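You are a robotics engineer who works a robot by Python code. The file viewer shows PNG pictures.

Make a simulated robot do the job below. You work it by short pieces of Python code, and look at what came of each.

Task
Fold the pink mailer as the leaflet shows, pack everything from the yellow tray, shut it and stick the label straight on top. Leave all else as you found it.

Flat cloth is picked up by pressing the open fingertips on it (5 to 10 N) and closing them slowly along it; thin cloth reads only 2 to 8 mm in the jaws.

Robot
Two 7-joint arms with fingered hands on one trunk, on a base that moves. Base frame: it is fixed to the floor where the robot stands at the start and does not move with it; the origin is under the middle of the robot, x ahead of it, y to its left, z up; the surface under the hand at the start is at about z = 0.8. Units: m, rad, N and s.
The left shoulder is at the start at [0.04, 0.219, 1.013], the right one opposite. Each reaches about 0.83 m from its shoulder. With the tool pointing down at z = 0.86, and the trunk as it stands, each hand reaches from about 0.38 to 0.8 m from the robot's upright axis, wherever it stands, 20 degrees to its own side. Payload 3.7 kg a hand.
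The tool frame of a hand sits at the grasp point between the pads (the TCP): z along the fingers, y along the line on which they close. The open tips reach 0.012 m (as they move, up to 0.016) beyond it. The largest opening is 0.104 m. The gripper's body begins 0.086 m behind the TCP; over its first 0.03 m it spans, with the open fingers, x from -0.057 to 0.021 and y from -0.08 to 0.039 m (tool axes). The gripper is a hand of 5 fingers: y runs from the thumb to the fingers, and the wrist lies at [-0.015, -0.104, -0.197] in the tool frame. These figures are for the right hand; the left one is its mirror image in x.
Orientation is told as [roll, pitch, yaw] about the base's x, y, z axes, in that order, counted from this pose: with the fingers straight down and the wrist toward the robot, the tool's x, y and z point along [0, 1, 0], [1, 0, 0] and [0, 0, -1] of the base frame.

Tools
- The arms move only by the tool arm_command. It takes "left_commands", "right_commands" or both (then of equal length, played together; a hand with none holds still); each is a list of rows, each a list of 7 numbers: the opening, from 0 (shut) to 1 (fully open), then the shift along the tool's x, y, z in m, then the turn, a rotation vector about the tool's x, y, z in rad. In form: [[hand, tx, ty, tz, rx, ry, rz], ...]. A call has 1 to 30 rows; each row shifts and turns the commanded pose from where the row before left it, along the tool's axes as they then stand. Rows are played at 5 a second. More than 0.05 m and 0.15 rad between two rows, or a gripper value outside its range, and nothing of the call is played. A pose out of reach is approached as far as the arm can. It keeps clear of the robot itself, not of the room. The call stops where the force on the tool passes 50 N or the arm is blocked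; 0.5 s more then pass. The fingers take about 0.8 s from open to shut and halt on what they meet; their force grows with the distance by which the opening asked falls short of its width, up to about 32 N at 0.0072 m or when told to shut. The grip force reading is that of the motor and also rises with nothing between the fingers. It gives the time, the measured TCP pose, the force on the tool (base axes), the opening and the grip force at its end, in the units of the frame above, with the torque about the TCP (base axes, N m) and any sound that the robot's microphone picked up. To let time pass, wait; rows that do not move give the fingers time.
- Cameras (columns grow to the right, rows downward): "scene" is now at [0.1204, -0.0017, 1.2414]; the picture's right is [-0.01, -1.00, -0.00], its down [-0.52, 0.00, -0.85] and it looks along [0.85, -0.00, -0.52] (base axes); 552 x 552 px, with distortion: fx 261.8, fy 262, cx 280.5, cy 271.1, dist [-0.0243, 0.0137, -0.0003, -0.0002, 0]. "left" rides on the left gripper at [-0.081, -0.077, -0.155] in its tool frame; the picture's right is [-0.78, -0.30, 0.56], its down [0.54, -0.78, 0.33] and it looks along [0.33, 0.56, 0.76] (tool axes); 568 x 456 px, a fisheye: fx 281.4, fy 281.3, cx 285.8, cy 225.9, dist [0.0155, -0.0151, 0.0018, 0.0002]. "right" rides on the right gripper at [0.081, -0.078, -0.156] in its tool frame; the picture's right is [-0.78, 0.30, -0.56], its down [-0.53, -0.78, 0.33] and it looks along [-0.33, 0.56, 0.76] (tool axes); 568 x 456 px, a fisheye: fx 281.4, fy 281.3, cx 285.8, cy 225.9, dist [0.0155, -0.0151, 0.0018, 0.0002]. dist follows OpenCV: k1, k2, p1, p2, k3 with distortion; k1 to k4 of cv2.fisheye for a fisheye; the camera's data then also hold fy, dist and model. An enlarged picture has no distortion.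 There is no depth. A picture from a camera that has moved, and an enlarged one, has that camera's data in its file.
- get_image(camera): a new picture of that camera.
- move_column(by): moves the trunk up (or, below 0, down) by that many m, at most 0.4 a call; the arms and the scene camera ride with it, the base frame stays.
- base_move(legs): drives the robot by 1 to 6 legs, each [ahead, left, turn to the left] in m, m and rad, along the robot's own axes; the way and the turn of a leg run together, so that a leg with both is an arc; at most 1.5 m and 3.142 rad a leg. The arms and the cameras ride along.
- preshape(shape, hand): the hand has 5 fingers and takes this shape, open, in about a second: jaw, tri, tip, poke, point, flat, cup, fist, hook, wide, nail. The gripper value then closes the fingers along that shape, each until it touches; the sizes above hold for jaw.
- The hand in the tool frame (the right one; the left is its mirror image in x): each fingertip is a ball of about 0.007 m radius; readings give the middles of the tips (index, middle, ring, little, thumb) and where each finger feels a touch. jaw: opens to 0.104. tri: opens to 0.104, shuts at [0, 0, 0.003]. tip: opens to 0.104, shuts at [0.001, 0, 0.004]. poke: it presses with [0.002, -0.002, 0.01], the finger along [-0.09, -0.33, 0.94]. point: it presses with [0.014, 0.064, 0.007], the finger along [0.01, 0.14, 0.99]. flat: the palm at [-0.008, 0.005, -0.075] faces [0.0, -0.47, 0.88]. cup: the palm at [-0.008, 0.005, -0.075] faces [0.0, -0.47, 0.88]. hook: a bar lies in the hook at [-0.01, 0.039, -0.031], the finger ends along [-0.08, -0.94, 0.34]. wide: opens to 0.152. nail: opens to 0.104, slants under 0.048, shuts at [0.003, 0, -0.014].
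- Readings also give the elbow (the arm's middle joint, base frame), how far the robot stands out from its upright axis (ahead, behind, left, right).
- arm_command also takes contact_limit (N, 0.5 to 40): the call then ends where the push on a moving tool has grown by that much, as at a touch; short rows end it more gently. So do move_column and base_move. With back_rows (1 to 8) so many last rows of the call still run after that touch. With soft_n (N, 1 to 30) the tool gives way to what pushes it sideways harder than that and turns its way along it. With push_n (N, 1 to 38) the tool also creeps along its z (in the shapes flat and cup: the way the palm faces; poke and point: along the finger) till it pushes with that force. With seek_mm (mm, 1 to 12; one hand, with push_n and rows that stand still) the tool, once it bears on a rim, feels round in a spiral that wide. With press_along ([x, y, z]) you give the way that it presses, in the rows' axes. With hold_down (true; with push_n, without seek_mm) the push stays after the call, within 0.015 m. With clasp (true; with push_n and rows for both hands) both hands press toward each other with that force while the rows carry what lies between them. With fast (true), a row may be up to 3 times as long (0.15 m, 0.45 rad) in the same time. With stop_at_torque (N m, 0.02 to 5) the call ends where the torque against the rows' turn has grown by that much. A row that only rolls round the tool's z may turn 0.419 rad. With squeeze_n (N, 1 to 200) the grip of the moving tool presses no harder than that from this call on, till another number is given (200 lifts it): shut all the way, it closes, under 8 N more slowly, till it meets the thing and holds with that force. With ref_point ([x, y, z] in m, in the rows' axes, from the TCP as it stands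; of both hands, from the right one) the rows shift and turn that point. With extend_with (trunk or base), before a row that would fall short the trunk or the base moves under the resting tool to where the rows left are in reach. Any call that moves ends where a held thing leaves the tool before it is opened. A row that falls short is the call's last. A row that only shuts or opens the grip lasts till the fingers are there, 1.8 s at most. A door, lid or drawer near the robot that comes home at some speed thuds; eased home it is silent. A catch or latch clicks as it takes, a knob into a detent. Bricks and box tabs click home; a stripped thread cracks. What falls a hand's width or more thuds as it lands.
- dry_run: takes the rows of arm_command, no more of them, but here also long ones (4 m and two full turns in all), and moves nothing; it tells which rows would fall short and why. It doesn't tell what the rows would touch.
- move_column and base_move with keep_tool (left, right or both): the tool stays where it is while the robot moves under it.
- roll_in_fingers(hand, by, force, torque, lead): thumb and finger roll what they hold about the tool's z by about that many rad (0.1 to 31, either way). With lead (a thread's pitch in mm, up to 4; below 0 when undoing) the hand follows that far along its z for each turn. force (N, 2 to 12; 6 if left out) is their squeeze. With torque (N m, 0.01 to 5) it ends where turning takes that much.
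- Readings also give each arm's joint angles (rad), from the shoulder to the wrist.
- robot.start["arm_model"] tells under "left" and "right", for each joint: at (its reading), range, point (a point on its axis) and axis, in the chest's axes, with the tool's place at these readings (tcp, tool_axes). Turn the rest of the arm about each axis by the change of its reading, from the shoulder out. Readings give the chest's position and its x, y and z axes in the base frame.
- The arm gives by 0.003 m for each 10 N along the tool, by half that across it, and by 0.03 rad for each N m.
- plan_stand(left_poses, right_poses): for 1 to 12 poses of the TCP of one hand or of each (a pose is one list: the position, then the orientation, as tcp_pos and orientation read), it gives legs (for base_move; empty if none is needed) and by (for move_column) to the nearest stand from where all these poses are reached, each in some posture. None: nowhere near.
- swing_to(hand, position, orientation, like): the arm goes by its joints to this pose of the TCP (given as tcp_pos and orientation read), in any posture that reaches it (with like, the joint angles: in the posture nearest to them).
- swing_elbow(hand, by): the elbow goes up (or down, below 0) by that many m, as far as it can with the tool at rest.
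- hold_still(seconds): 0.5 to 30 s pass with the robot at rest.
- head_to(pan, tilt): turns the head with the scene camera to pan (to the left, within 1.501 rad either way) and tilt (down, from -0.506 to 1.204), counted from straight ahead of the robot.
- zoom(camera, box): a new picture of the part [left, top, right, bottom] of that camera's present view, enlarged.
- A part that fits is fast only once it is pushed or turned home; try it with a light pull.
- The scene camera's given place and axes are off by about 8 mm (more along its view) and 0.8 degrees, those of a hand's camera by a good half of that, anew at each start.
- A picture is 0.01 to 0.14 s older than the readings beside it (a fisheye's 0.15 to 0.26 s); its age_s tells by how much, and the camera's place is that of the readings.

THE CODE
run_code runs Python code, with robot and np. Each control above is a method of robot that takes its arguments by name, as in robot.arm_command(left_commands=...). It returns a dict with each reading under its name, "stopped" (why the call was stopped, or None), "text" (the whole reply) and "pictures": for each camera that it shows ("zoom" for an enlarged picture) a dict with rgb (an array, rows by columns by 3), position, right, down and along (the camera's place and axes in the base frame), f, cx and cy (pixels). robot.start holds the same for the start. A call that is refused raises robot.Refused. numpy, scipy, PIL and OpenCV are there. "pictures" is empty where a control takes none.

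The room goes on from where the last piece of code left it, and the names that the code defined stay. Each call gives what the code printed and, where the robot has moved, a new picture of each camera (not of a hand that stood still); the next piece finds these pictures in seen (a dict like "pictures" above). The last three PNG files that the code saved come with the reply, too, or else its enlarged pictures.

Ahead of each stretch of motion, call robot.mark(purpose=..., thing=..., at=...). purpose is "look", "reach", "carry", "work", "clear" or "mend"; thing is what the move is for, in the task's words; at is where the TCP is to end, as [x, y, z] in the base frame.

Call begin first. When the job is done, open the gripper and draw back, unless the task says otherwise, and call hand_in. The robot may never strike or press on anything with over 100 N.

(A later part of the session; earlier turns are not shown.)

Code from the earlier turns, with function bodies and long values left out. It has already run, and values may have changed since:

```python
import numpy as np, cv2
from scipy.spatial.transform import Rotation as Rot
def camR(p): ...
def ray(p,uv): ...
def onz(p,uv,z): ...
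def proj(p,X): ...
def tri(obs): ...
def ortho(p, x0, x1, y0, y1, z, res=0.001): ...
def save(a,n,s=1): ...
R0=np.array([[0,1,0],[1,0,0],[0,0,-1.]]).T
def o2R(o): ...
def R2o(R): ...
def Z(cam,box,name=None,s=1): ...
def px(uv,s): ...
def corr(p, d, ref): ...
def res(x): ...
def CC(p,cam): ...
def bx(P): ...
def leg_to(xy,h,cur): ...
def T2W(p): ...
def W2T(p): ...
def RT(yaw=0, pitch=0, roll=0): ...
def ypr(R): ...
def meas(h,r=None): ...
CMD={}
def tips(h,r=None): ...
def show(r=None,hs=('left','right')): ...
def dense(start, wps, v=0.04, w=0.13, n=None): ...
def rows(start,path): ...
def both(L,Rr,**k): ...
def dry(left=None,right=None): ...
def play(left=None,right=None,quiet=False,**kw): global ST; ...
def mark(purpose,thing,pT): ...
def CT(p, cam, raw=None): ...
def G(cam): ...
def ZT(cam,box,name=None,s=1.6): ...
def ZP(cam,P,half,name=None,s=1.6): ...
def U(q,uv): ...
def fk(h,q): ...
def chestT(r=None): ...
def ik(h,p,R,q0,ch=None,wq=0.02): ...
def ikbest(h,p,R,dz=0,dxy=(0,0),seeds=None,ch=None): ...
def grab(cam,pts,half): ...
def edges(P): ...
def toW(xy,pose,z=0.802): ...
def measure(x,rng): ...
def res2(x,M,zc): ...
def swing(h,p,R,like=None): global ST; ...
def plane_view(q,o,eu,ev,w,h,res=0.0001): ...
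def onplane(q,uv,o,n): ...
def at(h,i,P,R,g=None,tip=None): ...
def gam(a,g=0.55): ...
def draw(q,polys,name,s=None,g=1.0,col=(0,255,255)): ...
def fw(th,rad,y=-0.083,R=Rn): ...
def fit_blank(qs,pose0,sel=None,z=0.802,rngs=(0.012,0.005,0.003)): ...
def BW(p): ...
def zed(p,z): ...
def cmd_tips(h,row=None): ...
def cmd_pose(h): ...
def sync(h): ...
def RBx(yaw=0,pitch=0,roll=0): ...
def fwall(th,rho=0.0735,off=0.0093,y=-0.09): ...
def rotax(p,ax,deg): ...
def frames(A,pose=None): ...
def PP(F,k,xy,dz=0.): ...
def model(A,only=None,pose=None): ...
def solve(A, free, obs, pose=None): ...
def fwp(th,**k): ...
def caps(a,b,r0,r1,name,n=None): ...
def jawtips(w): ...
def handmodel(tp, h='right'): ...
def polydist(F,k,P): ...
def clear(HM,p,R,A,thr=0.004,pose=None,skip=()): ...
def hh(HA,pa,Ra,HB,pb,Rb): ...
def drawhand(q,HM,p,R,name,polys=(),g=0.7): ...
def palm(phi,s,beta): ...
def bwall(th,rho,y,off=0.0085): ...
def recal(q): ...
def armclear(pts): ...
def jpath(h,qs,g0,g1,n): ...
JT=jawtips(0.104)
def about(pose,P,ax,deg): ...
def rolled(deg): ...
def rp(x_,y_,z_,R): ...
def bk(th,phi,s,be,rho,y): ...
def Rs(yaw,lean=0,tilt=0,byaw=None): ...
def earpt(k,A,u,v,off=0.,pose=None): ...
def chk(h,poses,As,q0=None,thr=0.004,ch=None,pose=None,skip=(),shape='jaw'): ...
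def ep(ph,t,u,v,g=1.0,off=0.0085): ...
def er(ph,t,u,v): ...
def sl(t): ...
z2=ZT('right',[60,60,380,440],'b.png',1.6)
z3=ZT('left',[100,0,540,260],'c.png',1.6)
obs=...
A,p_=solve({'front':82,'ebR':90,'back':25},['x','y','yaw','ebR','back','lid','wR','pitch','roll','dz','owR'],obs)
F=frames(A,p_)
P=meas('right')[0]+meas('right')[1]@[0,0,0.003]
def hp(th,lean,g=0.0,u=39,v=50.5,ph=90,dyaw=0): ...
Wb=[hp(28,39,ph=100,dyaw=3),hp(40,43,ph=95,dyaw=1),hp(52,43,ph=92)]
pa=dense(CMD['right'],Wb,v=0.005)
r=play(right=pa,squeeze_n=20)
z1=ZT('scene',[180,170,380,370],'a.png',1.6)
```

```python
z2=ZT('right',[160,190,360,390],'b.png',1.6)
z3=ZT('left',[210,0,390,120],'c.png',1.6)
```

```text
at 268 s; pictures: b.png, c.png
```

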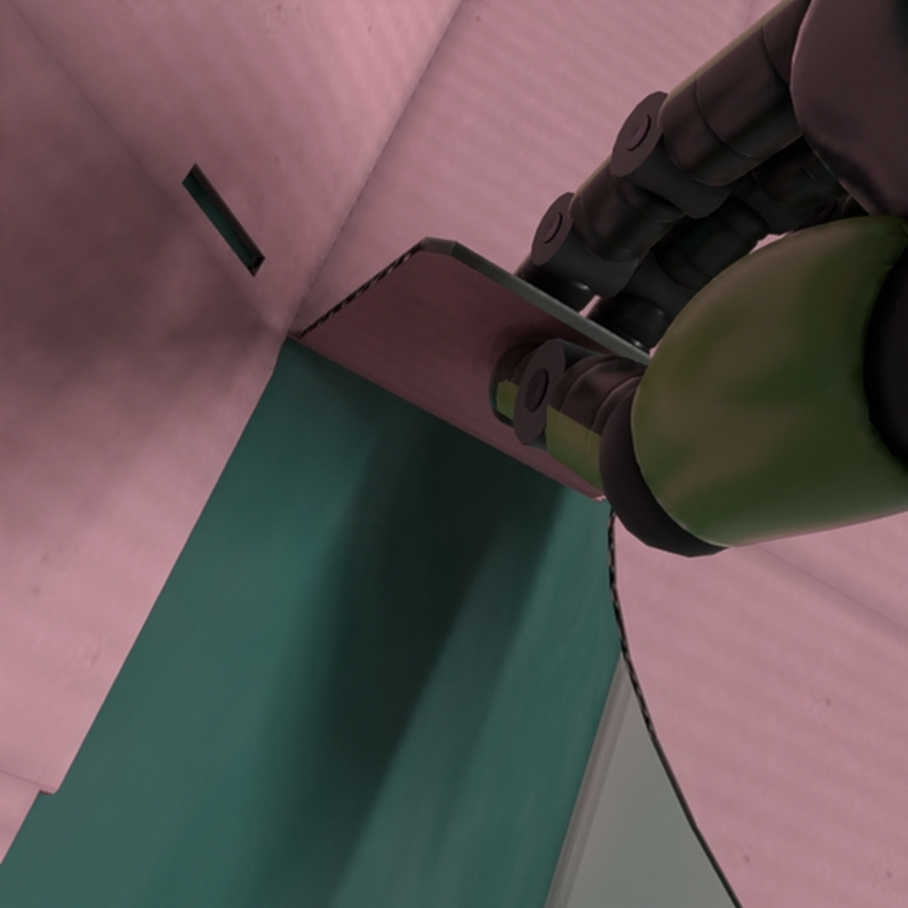

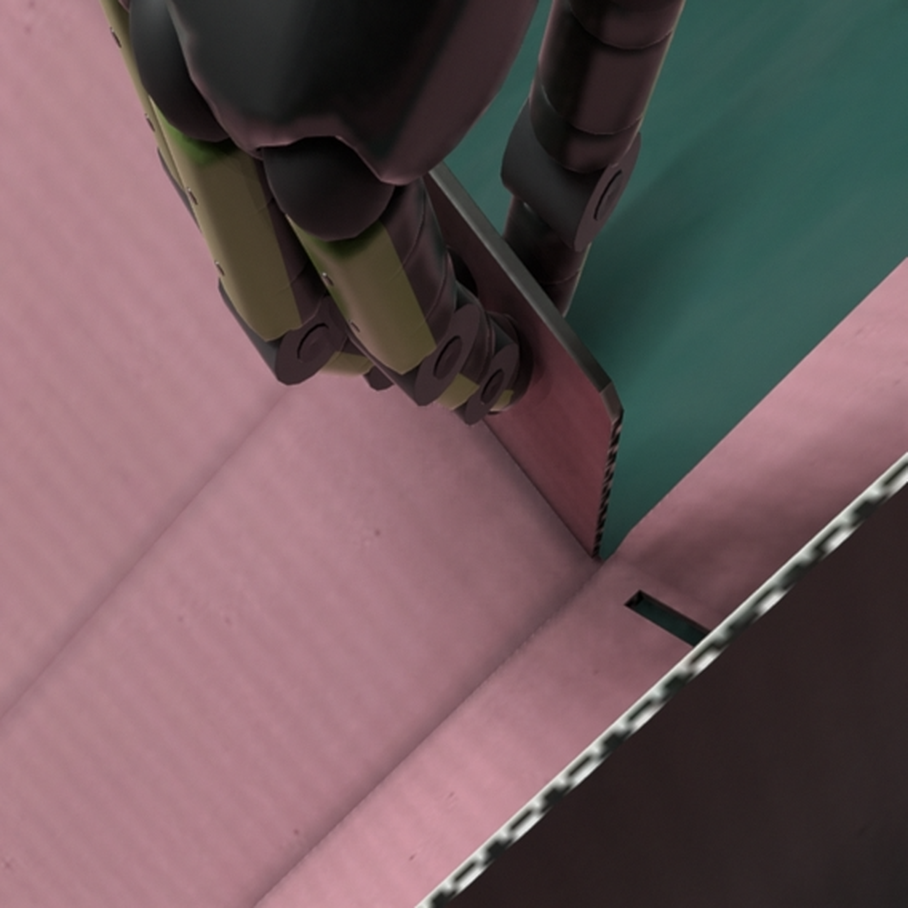

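```python
obs=[(z1,(610,570),'base',(53.7,-111.5)),(z1,(618,610),'base',(23.6,-111.5)),(z1,(639,679),'base',(-23.6,-111.5)),(z1,(242,606),'base',(53.7,111.5)),(z1,(242,649),'base',(23.6,111.5)),(z1,(92,592),'owL',(75.4,201.5)),
(z1,(223,446),'back',(157,115.3)),(z1,(214,207),'lid',(299.5,106.6)),(z1,(565,179),'lid',(299.5,-106.6)),(z1,(686,225),'wR',(268.4,-180.5)),
(z2,(190,173),'base',(23.6,-111.5)),(z2,(259,267),'base',(53.7,-111.5)),(z2,(55,794),'owR',(75.4,-201.5)),(z2,(426,240),'ebR',(77,-180.5)),(z2,(455,246),'ebR',(81,-184.4)),(z3,(617,415),'ebR',(77,-180.5)),(z3,(634,598),'base',(53.7,-111.5))]
A,p_=solve({'front':82,'ebR':90,'back':40},['x','y','yaw','ebR','back','lid','wR','pitch','dz'],obs)
def pin(A,p_,h='right',k='ebR'):
    F=frames(A,p_); P=meas(h)[0]+meas(h)[1]@[0,0,0.003]; return ((P-F[k][:3,3])@F[k][:3,:3]*1000-[74.2,-115.3,0]).round(1)
print(pin(A,p_))
```

```text
{'x': -107.5, 'y': 16.1, 'yaw': 7.2, 'ebR': 90.1, 'back': 46.4, 'lid': -0.2, 'wR': -2.5, 'pitch': -0.9, 'dz': -1.1} res mm [0.9 1.2 0.7 1.  1.1 1.1 0.9 0.4 0.6 1.6 1.7 1.8 1.9 0.7 0.5 1.1 1.2]
[ 36.9 -53.9   3.8]
at 268 s; pictures: none, as the robot has not moved
```

```python
BL=p_.copy()
Wb=[hp(t,l,u=36.5,v=54.5) for t,l in((60,43),(75,43),(91,43))]
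chk('right',Wb,[{'front':82,'ebR':90,'back':t} for t in(58,72,88)],thr=0.012,skip=('ebR',))
pa=dense(CMD['right'],Wb,v=0.006)
r=play(right=pa); show(hs=['left'])
z1=ZT('scene',[170,120,400,350],'a.png',1.6)
z2=ZT('right',[130,190,330,390],'b.png',1.6)
z3=ZT('left',[210,0,400,130],'c.png',1.6)
```

```text
[-50. -93. 862.] q [ 0.87  0.84 -1.12  1.87  1.19 -0.66 -1.08] e0 elb [-353. -432. 1015.] [] []
[-64. -95. 853.] q [ 0.83  0.87 -1.12  1.91  1.14 -0.64 -1.05] e0 elb [-363. -438. 1012.] [] []
[-76. -96. 839.] q [ 0.79  0.88 -1.13  1.93  1.1  -0.61 -1.03] e0 elb [-372. -441. 1008.] [] []
t 270.1 stopped None
right pos [-76.3 -93.2 844.7] ypr [ 97.8   0.2 -44.1] F [4.6 3.6 3.4] Tq [-0.24 -0.29  0.25] w 0.0 ff 19.7 elb [-369. -443. 1008.] q [0.794, 0.887, -1.122, 1.951, 1.08, -0.611, -1.026]
  | left_still pressing with: 30
  | left_touch: [-, [0.0097, 0.0637, 0.0112], -, -, -]
  | right_touch: [[0.0048, -0.0013, 0.0023], [-0.0108, -0.0005, 0.0044], [-0.0279, -0.0003, 0.0], [-0.0426, -0.0013, -0.0114], [-0.0007, -0.0038, 0.0021]]
  | right joints allow a turn about the tool's z of: [1.571, -3.84]
t 270.1 stopped None
left pos [-204.9   35.4  810.2] ypr [ 0.8 -3.8 -0.1] F [-6.6  2.6 28.4] Tq [ 0.29 -1.73  0.21] w 0.098 ff 0.1 elb [-264.  335. 1011.] q [1.093, 0.403, -1.716, 2.19, 0.326, -1.737, 1.775]
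  | left_still pressing with: 30
  | left_touch: [-, [0.0097, 0.0637, 0.0112], -, -, -]
  | right_touch: [[0.0048, -0.0013, 0.0023], [-0.0108, -0.0005, 0.0044], [-0.0279, -0.0003, 0.0], [-0.0426, -0.0013, -0.0114], [-0.0007, -0.0038, 0.0021]]
  | right joints allow a turn about the tool's z of: [1.571, -3.84]
at 270 s; pictures: scene, right, a.png, b.png, c.png
```

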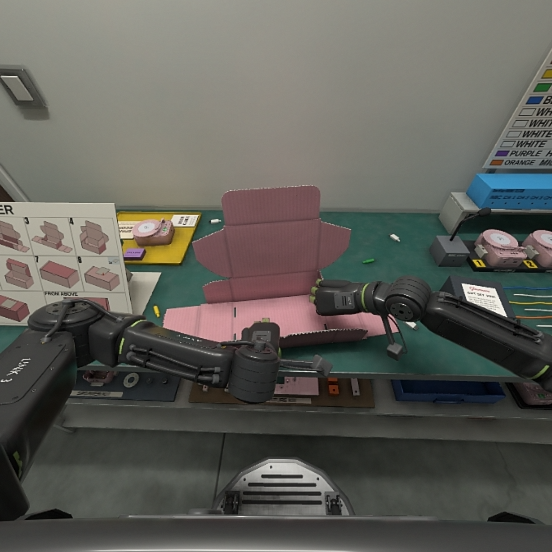

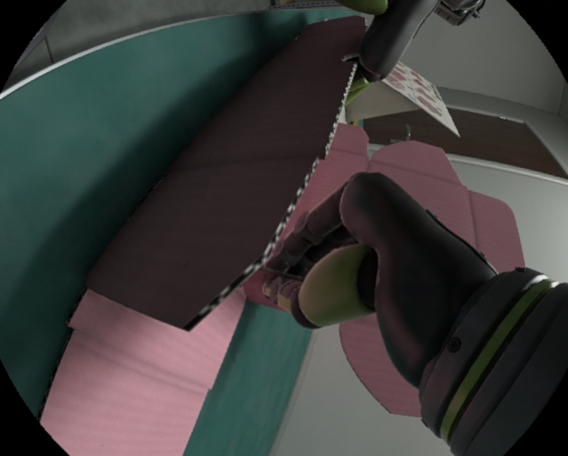

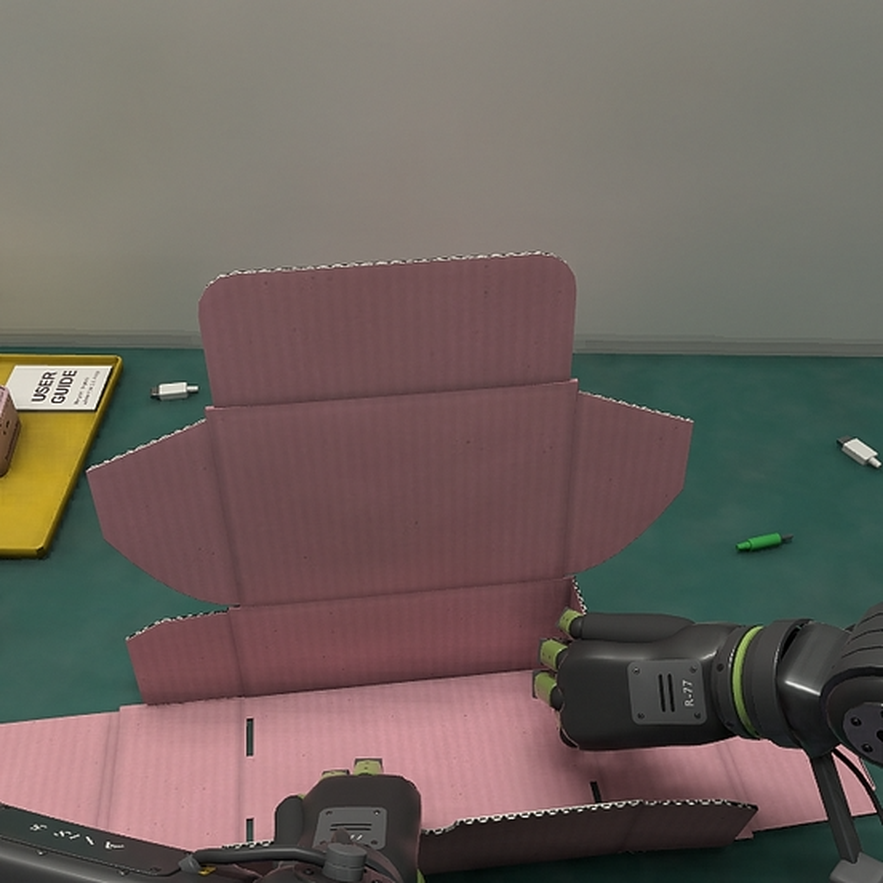

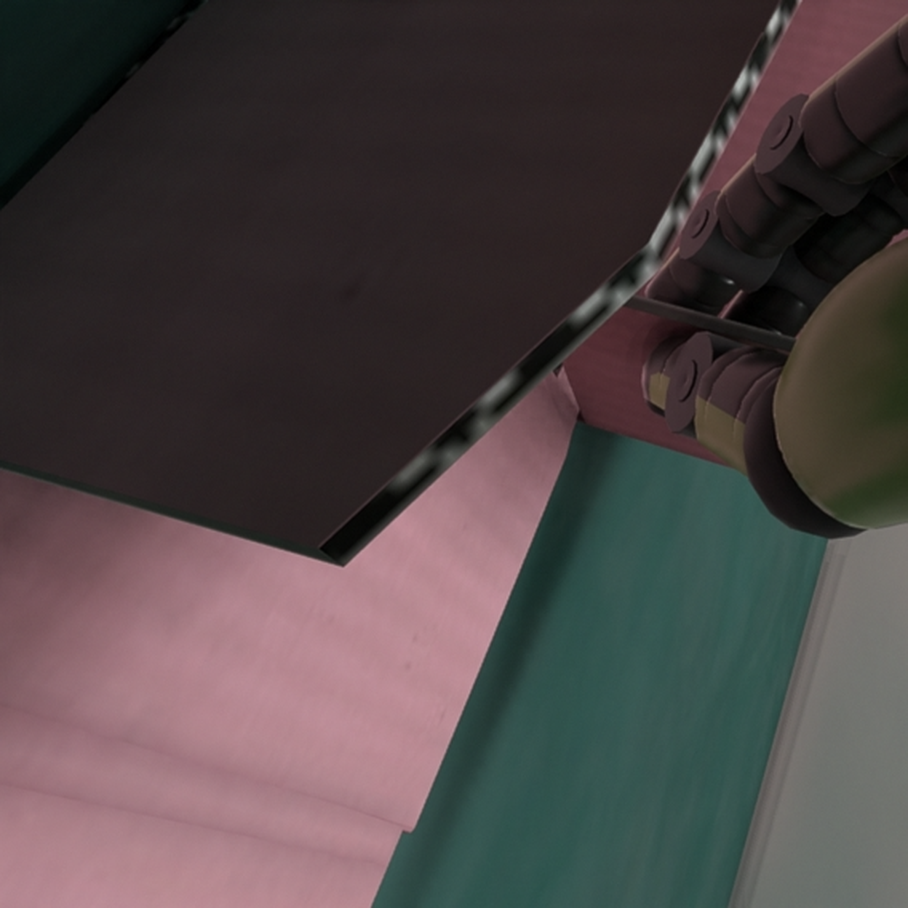

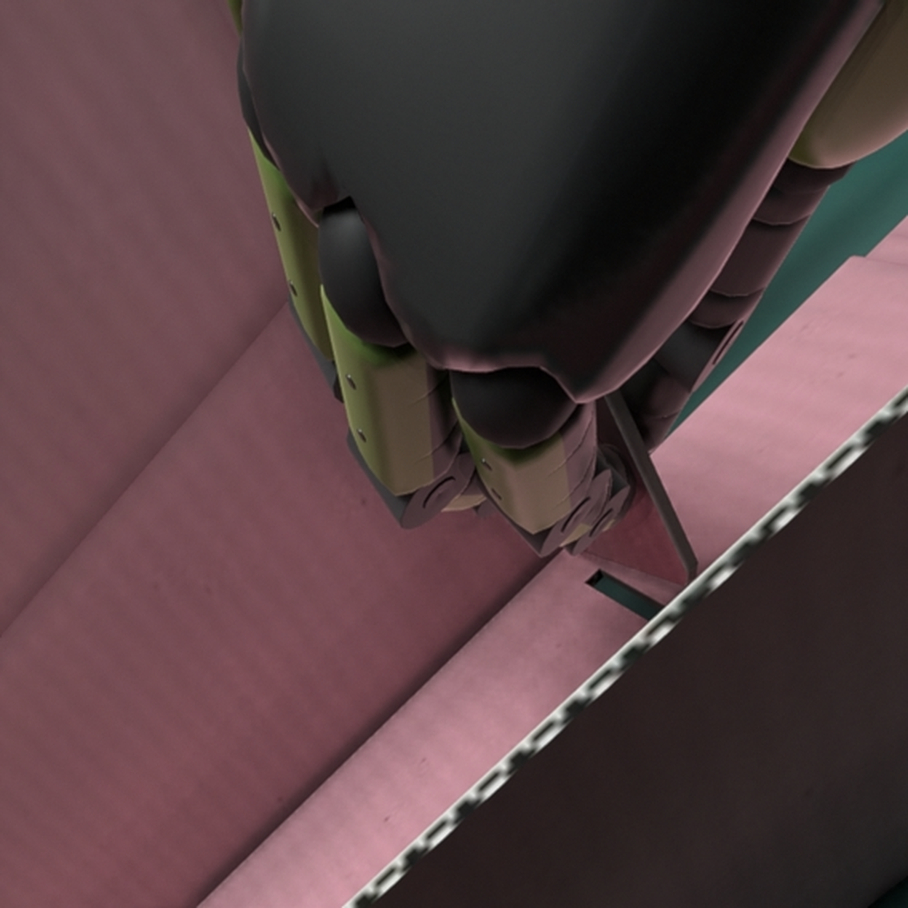

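```python
ST=robot.hold_still(seconds=0.5); show(hs=['right'])
z1=ZT('scene',[170,120,400,350],None,1.6)
obs=[(z1,(595,782),'base',(-23.6,-111.5)),(z1,(250,718),'base',(53.7,111.5)),(z1,(250,756),'base',(23.6,111.5)),(z1,(120,706),'owL',(75.4,201.5)),
(z1,(227,608),'back',(157,115.3)),(z1,(206,407),'lid',(299.5,106.6)),(z1,(577,379),'lid',(299.5,-106.6)),(z1,(692,422),'wR',(268.4,-180.5)),(z1,(87,470),'wL',(268.4,180.5)),(z1,(126,637),'ebL',(138.8,184.4)),
(z2,(412,832),'owR',(75.4,-201.5)),(z3,(853,257),'owR',(75.4,-201.5)),(z3,(593,576),'base',(53.7,-111.5)),(z3,(692,572),'ebR',(81,-184.4)),(z2,(335,557),'efR',(-138.8,-184.4))]
A,p_=solve({'front':82,'ebR':90,'back':78},['x','y','yaw','ebR','back','lid','front','ebL'],obs)
print(pin(A,p_),CMD['right'][0])
draw(z1,model(A,pose=p_),'a.png')
```

```text
t 270.6 stopped None
right pos [-76.4 -92.8 844.6] ypr [ 97.8   0.2 -44. ] F [4.4 3.2 4.5] Tq [-0.23 -0.25  0.26] w 0.0 ff 19.8 elb [-369. -442. 1009.] q [0.794, 0.885, -1.122, 1.951, 1.08, -0.613, -1.025]
  | left_mean force: [-5.8, 3.99, 27.79]
  | left_still pressing with: 30
  | left_touch: [-, [0.0094, 0.0635, 0.0114], -, -, -]
  | right_mean force: [5.9, 1.94, 4.48]
  | right_touch: [[0.0047, -0.0009, 0.003], [-0.0112, -0.0009, 0.0043], [-0.028, -0.0013, -0.0006], [-0.0432, -0.0002, -0.0119], [-0.0016, -0.0044, 0.0018]]
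{'x': -108.5, 'y': 16.4, 'yaw': 7.0, 'ebR': 90.4, 'back': 83.9, 'lid': -4.1, 'front': 75.6, 'ebL': -1.5} res mm [1.1 1.  0.5 1.  0.9 1.5 1.3 1.6 1.4 0.4 1.8 0.9 0.5 0.  1.3]
[ 35.5 -57.7   2.6] [-0.07609184 -0.09618074  0.83873735]
at 271 s; pictures: scene, a.png
```

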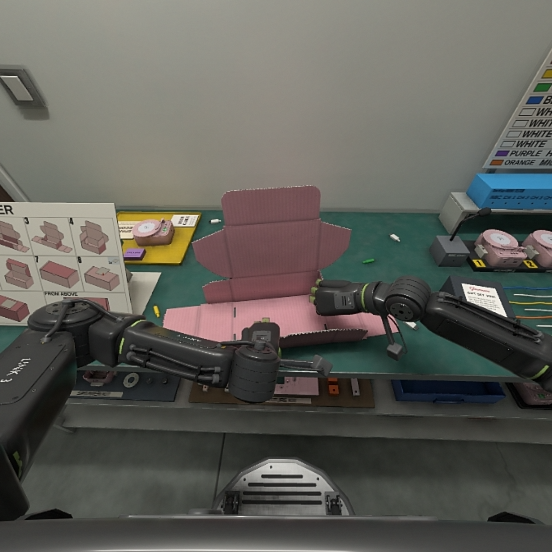

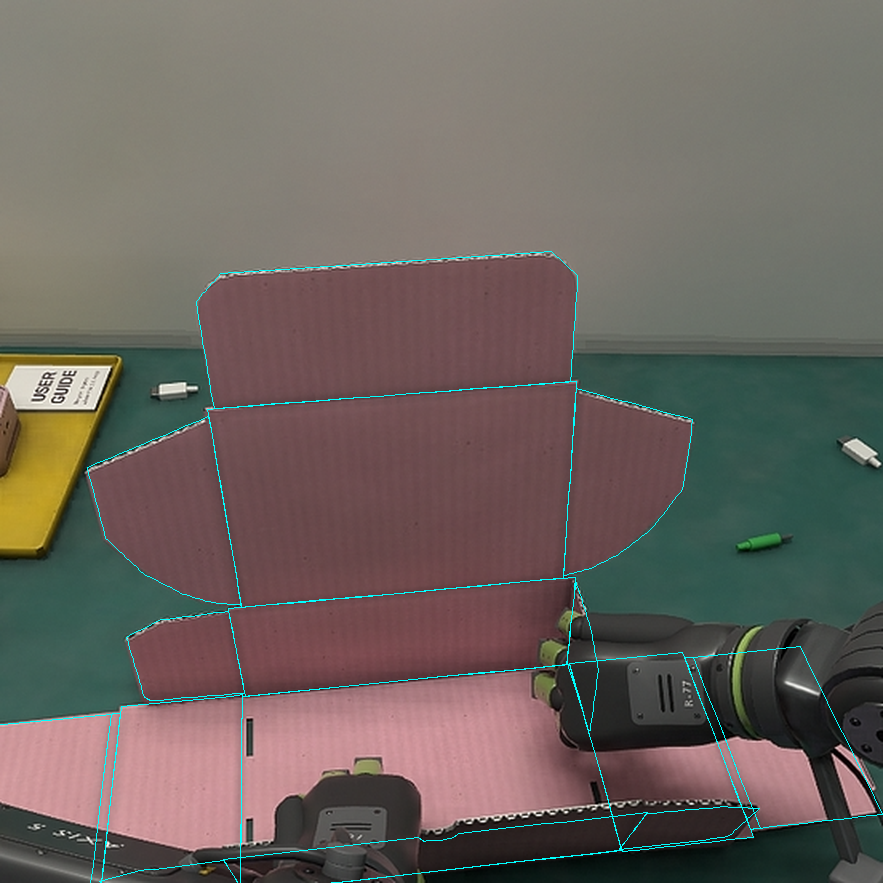

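```python
BL=p_.copy(); c0=CMD['right'][0].copy(); sync('right'); print(c0,CMD['right'][0])
BL2=np.array([-0.186,0.016,np.radians(-1.4)])
JTL=[t*[-1,1,1] for t in np.array(JT)]
def tipsL(w): return jawtips(w)*[-1,1,1]
def Rz(d): return Rot.from_euler('z',d,degrees=True).as_matrix()
def Rx(d): return Rot.from_euler('x',d,degrees=True).as_matrix()
def Ry(d): return Rot.from_euler('y',d,degrees=True).as_matrix()
def BWp(xyz,pose): return np.r_[Rot.from_euler('z',pose[2]).as_matrix()[:2,:2]@np.array(xyz[:2])+pose[:2],xyz[2]]
by=BL2[2]
tests={'under':(BWp((-0.066,0.27,0.792),BL2),Rs(0,60,0,by),1),
'mid':(BWp((-0.04,0.23,0.90),BL2),Rz(-1.4)@Rx(45)@Rs(0,65,0,0),1),
'up':(BWp((-0.02,0.127,0.93),BL2),Rs(-90,50,-15,by),1),
'over':(BWp((-0.02,0.07,0.894),BL2),Rs(-90,35,0,by),1),
'in':(BWp((-0.01,0.103,0.84),BL2),Rs(-90,30,0,by),0.1),
'fe0':(BWp((-0.095,0.165,0.86),BL2),Rs(0,20,0,by),1),
'fe1':(BWp((-0.042,0.076,0.86),BL2),Rs(0,10,0,by),1)}
cp,cR=chestT(); print(cp)
for dx in(0,-0.08,-0.14):
    print('dx',dx)
    for k,(P,R,g) in tests.items():
        p=P-R@tipsL(0.104*g)[1]; q,e,pts=ikbest('left',p,R,dxy=(dx,0)); print(k,q.round(2),round(e*1000),'elb',(pts[3]*1000).round(),'wr',(pts[5]*1000).round(),armclear(pts))
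    p=BWp((0.016,-0.115,0.84),BL2); q,e,pts=ikbest('right',p,Rs(90,43,0,by),dxy=(dx,0)); print('R',q.round(2),round(e*1000),(pts[3]*1000).round())
```

```text
[-0.07609184 -0.09618074  0.83873735] [-0.07685067 -0.09613187  0.83877243]
[-0.57079116  0.01130722  1.1517    ]
dx 0
under [-0.46  0.91 -0.84  1.81  1.26  1.24 -0.73] 0 elb [-612.  472.  960.] wr [-501.  298.  751.] []
mid [-0.19  1.24 -1.13  2.22 -1.68 -1.27  1.44] 0 elb [-546.  525. 1032.] wr [-471.  301.  858.] []
up [ 0.33  1.53 -0.82  2.32 -0.8   0.22  0.93] 0 elb [-510.  548. 1131.] wr [-312.  356. 1031.] []
over [ 0.59  1.15 -0.91  2.47  0.91 -0.84 -0.56] 0 elb [-443.  515. 1040.] wr [-312.  253. 1061.] []
in [ 0.54  1.03 -0.97  2.33  0.89 -0.84 -0.62] 0 elb [-431.  494. 1005.] wr [-288.  238. 1016.] []
fe0 [-0.46  0.8  -1.02  2.51 -1.15 -1.27  1.35] 35 elb [-626.  447.  938.] wr [-519.  174.  932.] []
fe1 [-0.17  0.1  -0.86  2.51 -0.66 -1.69  0.53] 13 elb [-571.  249.  837.] wr [-415.   84. 1024.] []
R [ 0.41  0.95 -0.92  2.32  0.54 -0.78 -0.56] 0 [-442. -456.  977.]
dx -0.08
under [-0.36  0.79 -0.67  1.75  1.27  0.98 -0.71] 0 elb [-678.  449.  930.] wr [-501.  298.  751.] []
mid [-0.06  1.14 -0.97  2.12 -1.53 -1.04  1.44] 0 elb [-609.  513. 1005.] wr [-471.  300.  858.] []
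up [ 0.63  1.29 -0.93  2.07 -1.07  0.42  1.23] 0 elb [-542.  532. 1077.] wr [-312.  356. 1031.] []
over [ 0.76  1.02 -0.96  2.2   1.1  -0.85 -0.75] 0 elb [-479.  492. 1029.] wr [-312.  253. 1061.] []
in [ 0.71  0.9  -0.99  2.05  1.1  -0.85 -0.82] 0 elb [-467.  470. 1000.] wr [-288.  238. 1016.] []
fe0 [-0.23  0.67 -0.71  2.51 -0.52 -1.26  0.98] 26 elb [-654.  418.  898.] wr [-492.  182.  965.] []
fe1 [ 0.15  0.24 -0.76  2.4  -0.29 -1.73  0.67] 0 elb [-550.  292.  846.] wr [-422.  102. 1030.] []
R [ 0.59  0.84 -0.94  2.05  0.77 -0.74 -0.76] 0 [-477. -433.  975.]
dx -0.14
under [-0.26  0.67 -0.54  1.66  1.22  0.78 -0.67] 0 elb [-721.  420.  902.] wr [-501.  298.  751.] []
mid [ 0.04  1.04 -0.87  2.   -1.47 -0.86  1.43] 0 elb [-652.  497.  979.] wr [-471.  300.  858.] []
up [ 0.79  1.14 -1.    1.85 -1.06  0.54  1.21] 0 elb [-559.  512. 1056.] wr [-312.  356. 1031.] []
over [ 0.85  0.9  -0.97  1.97  1.22 -0.87 -0.91] 0 elb [-506.  469. 1022.] wr [-312.  253. 1061.] []
in [ 0.8   0.79 -0.99  1.81  1.22 -0.88 -0.98] 0 elb [-495.  445.  996.] wr [-288.  238. 1016.] []
fe0 [-0.04  0.64 -0.6   2.48 -0.23 -1.33  0.86] 0 elb [-665.  412.  891.] wr [-499.  193.  993.] []
fe1 [ 0.6   0.48 -1.02  2.22  0.05 -1.69  1.08] 0 elb [-500.  362.  919.] wr [-422.  102. 1030.] []
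R [ 0.72  0.75 -0.97  1.82  0.94 -0.72 -0.92] 0 [-503. -411.  978.]
at 271 s; pictures: scene
```

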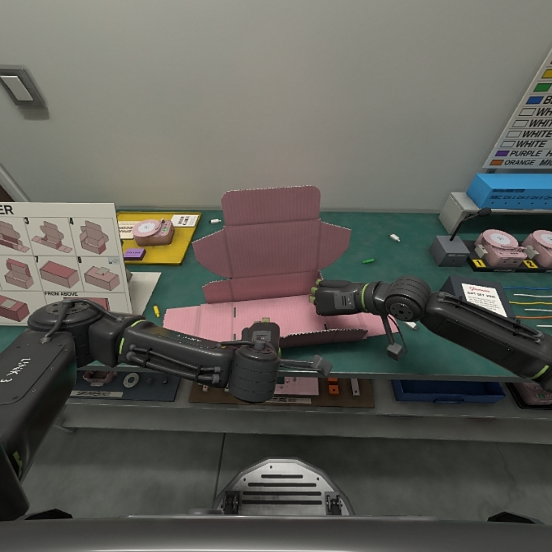

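```python
mark('work','back wall of the pink mailer',CMD['right'][0]+[0,0,-0.006])
w=[CMD['right'][0]+[-0.001,0.001,-0.006],CMD['right'][1],0.0]
r=play(right=dense(CMD['right'],[w],v=0.002),squeeze_n=28)
sync('left'); print(CMD['left'])
Pp=PP(frames({'front':82}),'front',(-74.2-55,50))
Rl=Rs(0,8)
up=[CMD['left'][0]+[0.001,0.003,0.022],CMD['left'][1],0.66]
pre=[Pp-Rl@[0,0,0.003],Rl,0.3]
mark('reach','front wall of the pink mailer',pre[0])
pa=dense(CMD['left'],[up+[0.01],pre+[0.012]])+[[pre[0],Rl,0.0]]*4
print(dry(left=pa))
r=play(left=pa,squeeze_n=22); show(hs=['right'])
```

```text
t 271.9 stopped None
right pos [-79.2 -91.4 840.4] ypr [ 97.8   0.2 -44.1] F [1.5 3.7 6.6] Tq [-0.2  -0.33  0.2 ] w 0.0 ff 27.6 elb [-370. -441. 1004.] q [0.784, 0.883, -1.126, 1.95, 1.065, -0.604, -1.021]
  | left_still pressing with: 30
  | left_touch: [-, [0.01, 0.0625, 0.0105], -, -, -]
  | right_touch: [[0.0086, -0.0003, 0.0025], [-0.0123, -0.0007, 0.0025], [-0.0275, -0.0015, 0.0], [-0.0423, -0.0004, -0.0121], [-0.001, -0.0044, 0.0026]]
  | right joints allow a turn about the tool's z of: [1.571, -3.84]
[array([-0.205711  ,  0.03606286,  0.79401136]), array([[-0.00776042,  0.99996812, -0.00187794],
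       [ 0.9999691 ,  0.00776275,  0.00123864],
       [ 0.00125318, -0.00186827, -0.99999747]]), 0.6842105263157895]
every row is in reach
left fingertips at the last pose, as now bent (base frame): [[0.528, -0.008, 0.863], [0.534, 0.008, 0.863], [0.535, 0.024, 0.867], [0.533, 0.041, 0.884], [0.415, 0.021, 0.849]]
t 276.8 stopped None
left pos [-198.3   57.4  857.4] ypr [ 6.6 -8.   0.3] F [-0.6  0.5 -0.2] Tq [ 0.12  0.02 -0.18] w 0.0 ff 21.9 elb [-258.  339. 1028.] q [1.15, 0.415, -1.651, 2.295, 0.363, -1.92, 1.827]
  | left_mean force: [0.1, -0.47, 0.06]
  | left_touch: [[-0.0067, 0.0003, 0.004], [0.0107, 0.0011, 0.0047], [0.0282, -0.0006, 0.0007], [0.0427, -0.0013, -0.0116], [0.0004, -0.0027, 0.0014]]
  | right_mean force: [-3.06, 2.77, 8.23]
  | right_touch: [[0.0069, 0.001, 0.0031], [-0.0103, -0.0012, 0.0036], [-0.0269, -0.002, 0.0004], [-0.0409, -0.0043, -0.0128], [-0.0006, -0.0035, 0.0025]]
  | left joints allow a turn about the tool's z of: [1.571, -0.873]
t 276.8 stopped None
right pos [-79.  -92.1 839. ] ypr [ 97.7  -0.2 -43.6] F [-4.2  2.4  8.5] Tq [-0.08 -0.18  0.12] w 0.0 ff 28.0 elb [-373. -442. 1003.] q [0.778, 0.885, -1.124, 1.957, 1.066, -0.604, -1.014]
  | left_mean force: [0.1, -0.47, 0.06]
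  | left_touch: [[-0.0067, 0.0003, 0.004], [0.0107, 0.0011, 0.0047], [0.0282, -0.0006, 0.0007], [0.0427, -0.0013, -0.0116], [0.0004, -0.0027, 0.0014]]
  | right_mean force: [-3.06, 2.77, 8.23]
  | right_touch: [[0.0069, 0.001, 0.0031], [-0.0103, -0.0012, 0.0036], [-0.0269, -0.002, 0.0004], [-0.0409, -0.0043, -0.0128], [-0.0006, -0.0035, 0.0025]]
  | left joints allow a turn about the tool's z of: [1.571, -0.873]
at 277 s; pictures: scene, right, left
```

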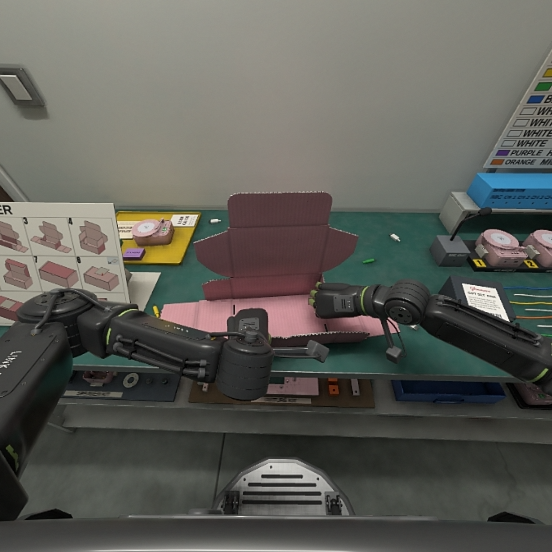

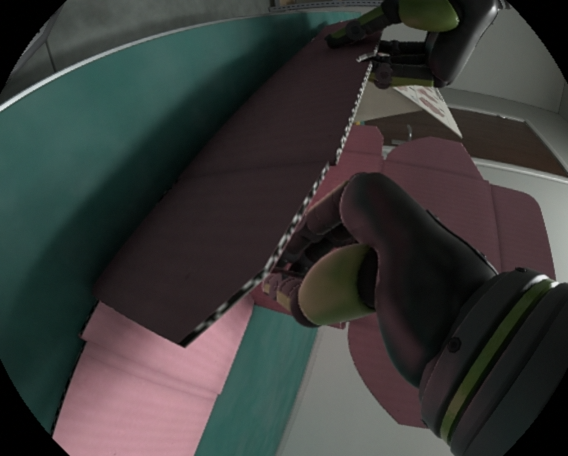

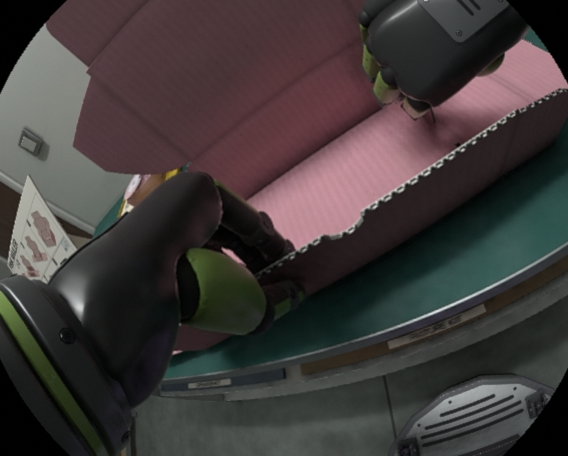

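```python
mark('carry','pink mailer to the bench edge',CMD['left'][0]+[-0.075,0,0])
ST=robot.base_move(legs=[[-0.16,0,0]],keep_tool='both'); show()
sync('left'); sync('right'); print(CMD['left'][0],CMD['right'][0],chestT()[0], ypr(chestT()[1]@R0))
z1=ZT('scene',[170,110,400,340],'a.png',1.8)
```

```text
t 280.5 stopped None
left pos [-199.9   55.8  858.8] ypr [ 6.7 -8.   0.1] F [ 1.  -1.9  0.5] Tq [ 0.05 -0.03 -0.19] w 0.0 ff 22.0 elb [-412.  340. 1058.] q [1.248, 0.412, -1.545, 1.784, 0.471, -1.487, 1.541]
right pos [-81.2 -91.8 837.8] ypr [ 97.6  -0.1 -43.4] F [0.6 1.9 3. ] Tq [-0.07 -0.14  0.15] w 0.0 ff 28.1 elb [-448. -355. 1012.] q [1.011, 0.538, -1.1, 1.215, 1.585, -0.695, -1.651]
  | left_touch: [[-0.007, 0.0017, 0.0037], [0.0114, 0.0004, 0.0041], [0.0271, -0.0002, 0.001], [0.0418, -0.001, -0.0122], [-0.0022, -0.0024, 0.0021]]
  | right_touch: [[0.006, 0.0012, 0.0043], [-0.0107, -0.0006, 0.0035], [-0.0286, -0.0018, 0.0001], [-0.0416, -0.0031, -0.0129], [-0.0001, -0.0028, 0.0026]]
[-0.2000103   0.05615291  0.858342  ] [-0.08200749 -0.09258793  0.83768715] [-0.72947187  0.00987522  1.1505    ] [0.  0.1 0. ]
at 281 s; pictures: scene, a.png
```

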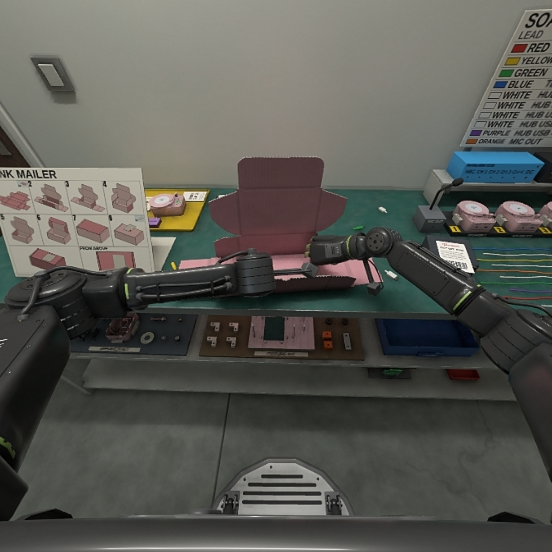

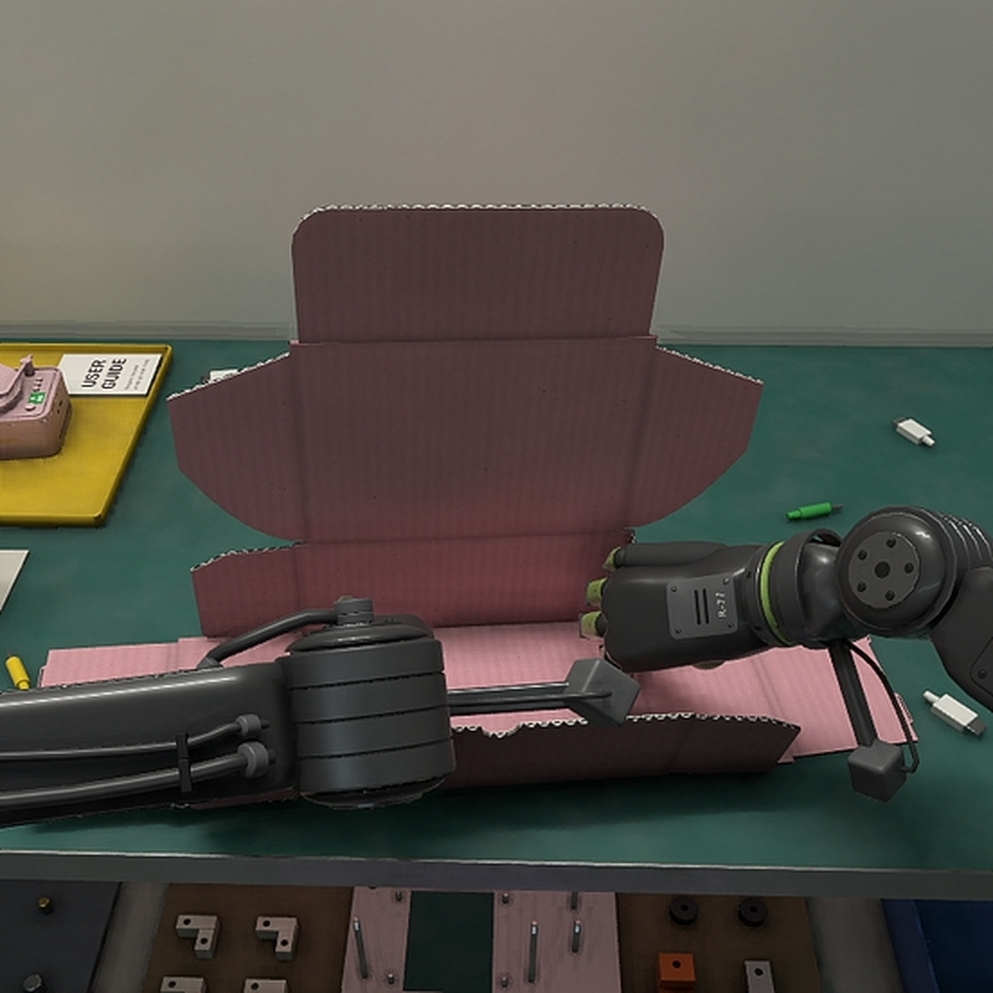

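```python
obs=[(z1,(290,341),'lid',(299.5,106.6)),(z1,(657,337),'lid',(299.5,-106.6)),(z1,(764,382),'wR',(268.4,-180.5)),(z1,(167,398),'wL',(268.4,180.5)),(z1,(191,570),'ebL',(138.8,184.4)),(z1,(294,545),'back',(157,115.3)),(z1,(634,528),'back',(157,-115.3)),
(z1,(180,638),'owL',(75.4,201.5)),(z1,(50,650),'iwL',(69.9,288.6)),(z1,(870,636),'iwR',(69.9,-288.6)),(z1,(917,739),'iwR',(-69.9,-288.6)),(z1,(794,762),'owR',(-75.4,-201.5)),(z1,(801,729),'efR',(-138.8,-184.4))]
A,p_=solve({'front':82,'ebR':90,'back':88},['x','y','yaw','back','lid','front'],obs)
print(pin(A,p_))
for uv in[(60,851),(500,861),(950,871)]: print('edge',onz(z1,px(uv,1.8),0.7997).round(4))
print('green',onz(z1,px((812,512),1.8),0.804).round(3),'white tip',onz(z1,px((926,693),1.8),0.803).round(3),onz(z1,px((978,733),1.8),0.803).round(3),'yellow',onz(z1,px((18,673),1.8),0.805).round(3))
draw(z1,model(A,pose=p_),'a.png')
```

```text
{'x': -106.7, 'y': 15.6, 'yaw': 3.8, 'back': 88.0, 'lid': 0.5, 'front': 72.9} res mm [ 6.7  8.3  4.8  2.4  5.5  2.2  1.5  8.7 13.1 18.1 13.   6.5  5.1]
[ 32.7 -55.1   6.6]
edge [-0.2297  0.2702  0.7997]
edge [-2.372e-01 -2.000e-04  7.997e-01]
edge [-0.2445 -0.271   0.7997]
green [ 0.102 -0.256  0.804] white tip [-0.1   -0.295  0.803] [-0.137 -0.319  0.803] yellow [-0.081  0.337  0.805]
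at 281 s; pictures: a.png
```

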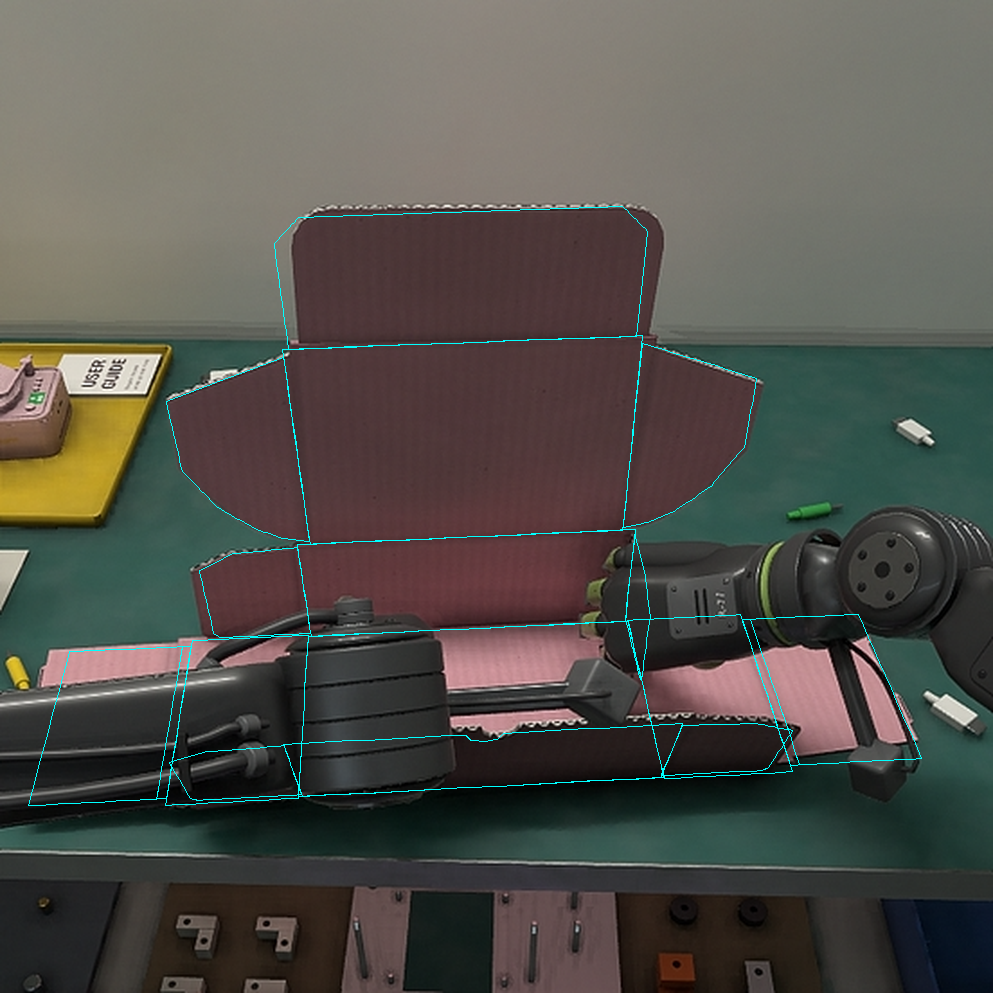

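```python
A,p_=solve({'front':82,'ebR':90,'back':88},['x','y','yaw','back','lid','front','roll','pitch','dz','owL','owR'],obs)
print(pin(A,p_))
draw(z1,model(A,pose=p_),'a.png')
F=frames(A,p_)
for k,xy in[('base',(-74,117)),('base',(74,117)),('base',(-74,-117)),('base',(74,-117)),('iwL',(-70,288)),('iwL',(70,288)),('iwR',(-70,-288)),('iwR',(70,-288))]: print(k,xy,PP(F,k,xy).round(4))
for c,n in(('left','b.png'),('right','c.png')):
    g=G(c); g['s']=1.6; draw(g,model(A,pose=p_),n,g=0.7)
```

```text
{'x': -117.9, 'y': 19.0, 'yaw': 3.8, 'back': 95.3, 'lid': 3.6, 'front': 53.8, 'roll': 1.7, 'pitch': 10.6, 'dz': 19.2, 'owL': 0.1, 'owR': -0.2} res mm [ 3.3  4.5  2.4  3.6  2.8  2.5  4.9  2.1  3.8  9.7 10.6  3.7  2.2]
[ 28.5 -43.8   3.2]
base (-74, 117) [-0.1977  0.1308  0.8372]
base (74, 117) [-0.0526  0.1406  0.81  ]
base (-74, -117) [-0.1833 -0.1026  0.8304]
base (74, -117) [-0.0382 -0.0929  0.8031]
iwL (-70, 288) [-0.2042  0.3017  0.8417]
iwL (70, 288) [-0.0669  0.3109  0.8159]
iwR (-70, -288) [-0.169  -0.2729  0.824 ]
iwR (70, -288) [-0.0317 -0.2637  0.7982]
at 281 s; pictures: a.png, b.png, c.png
```

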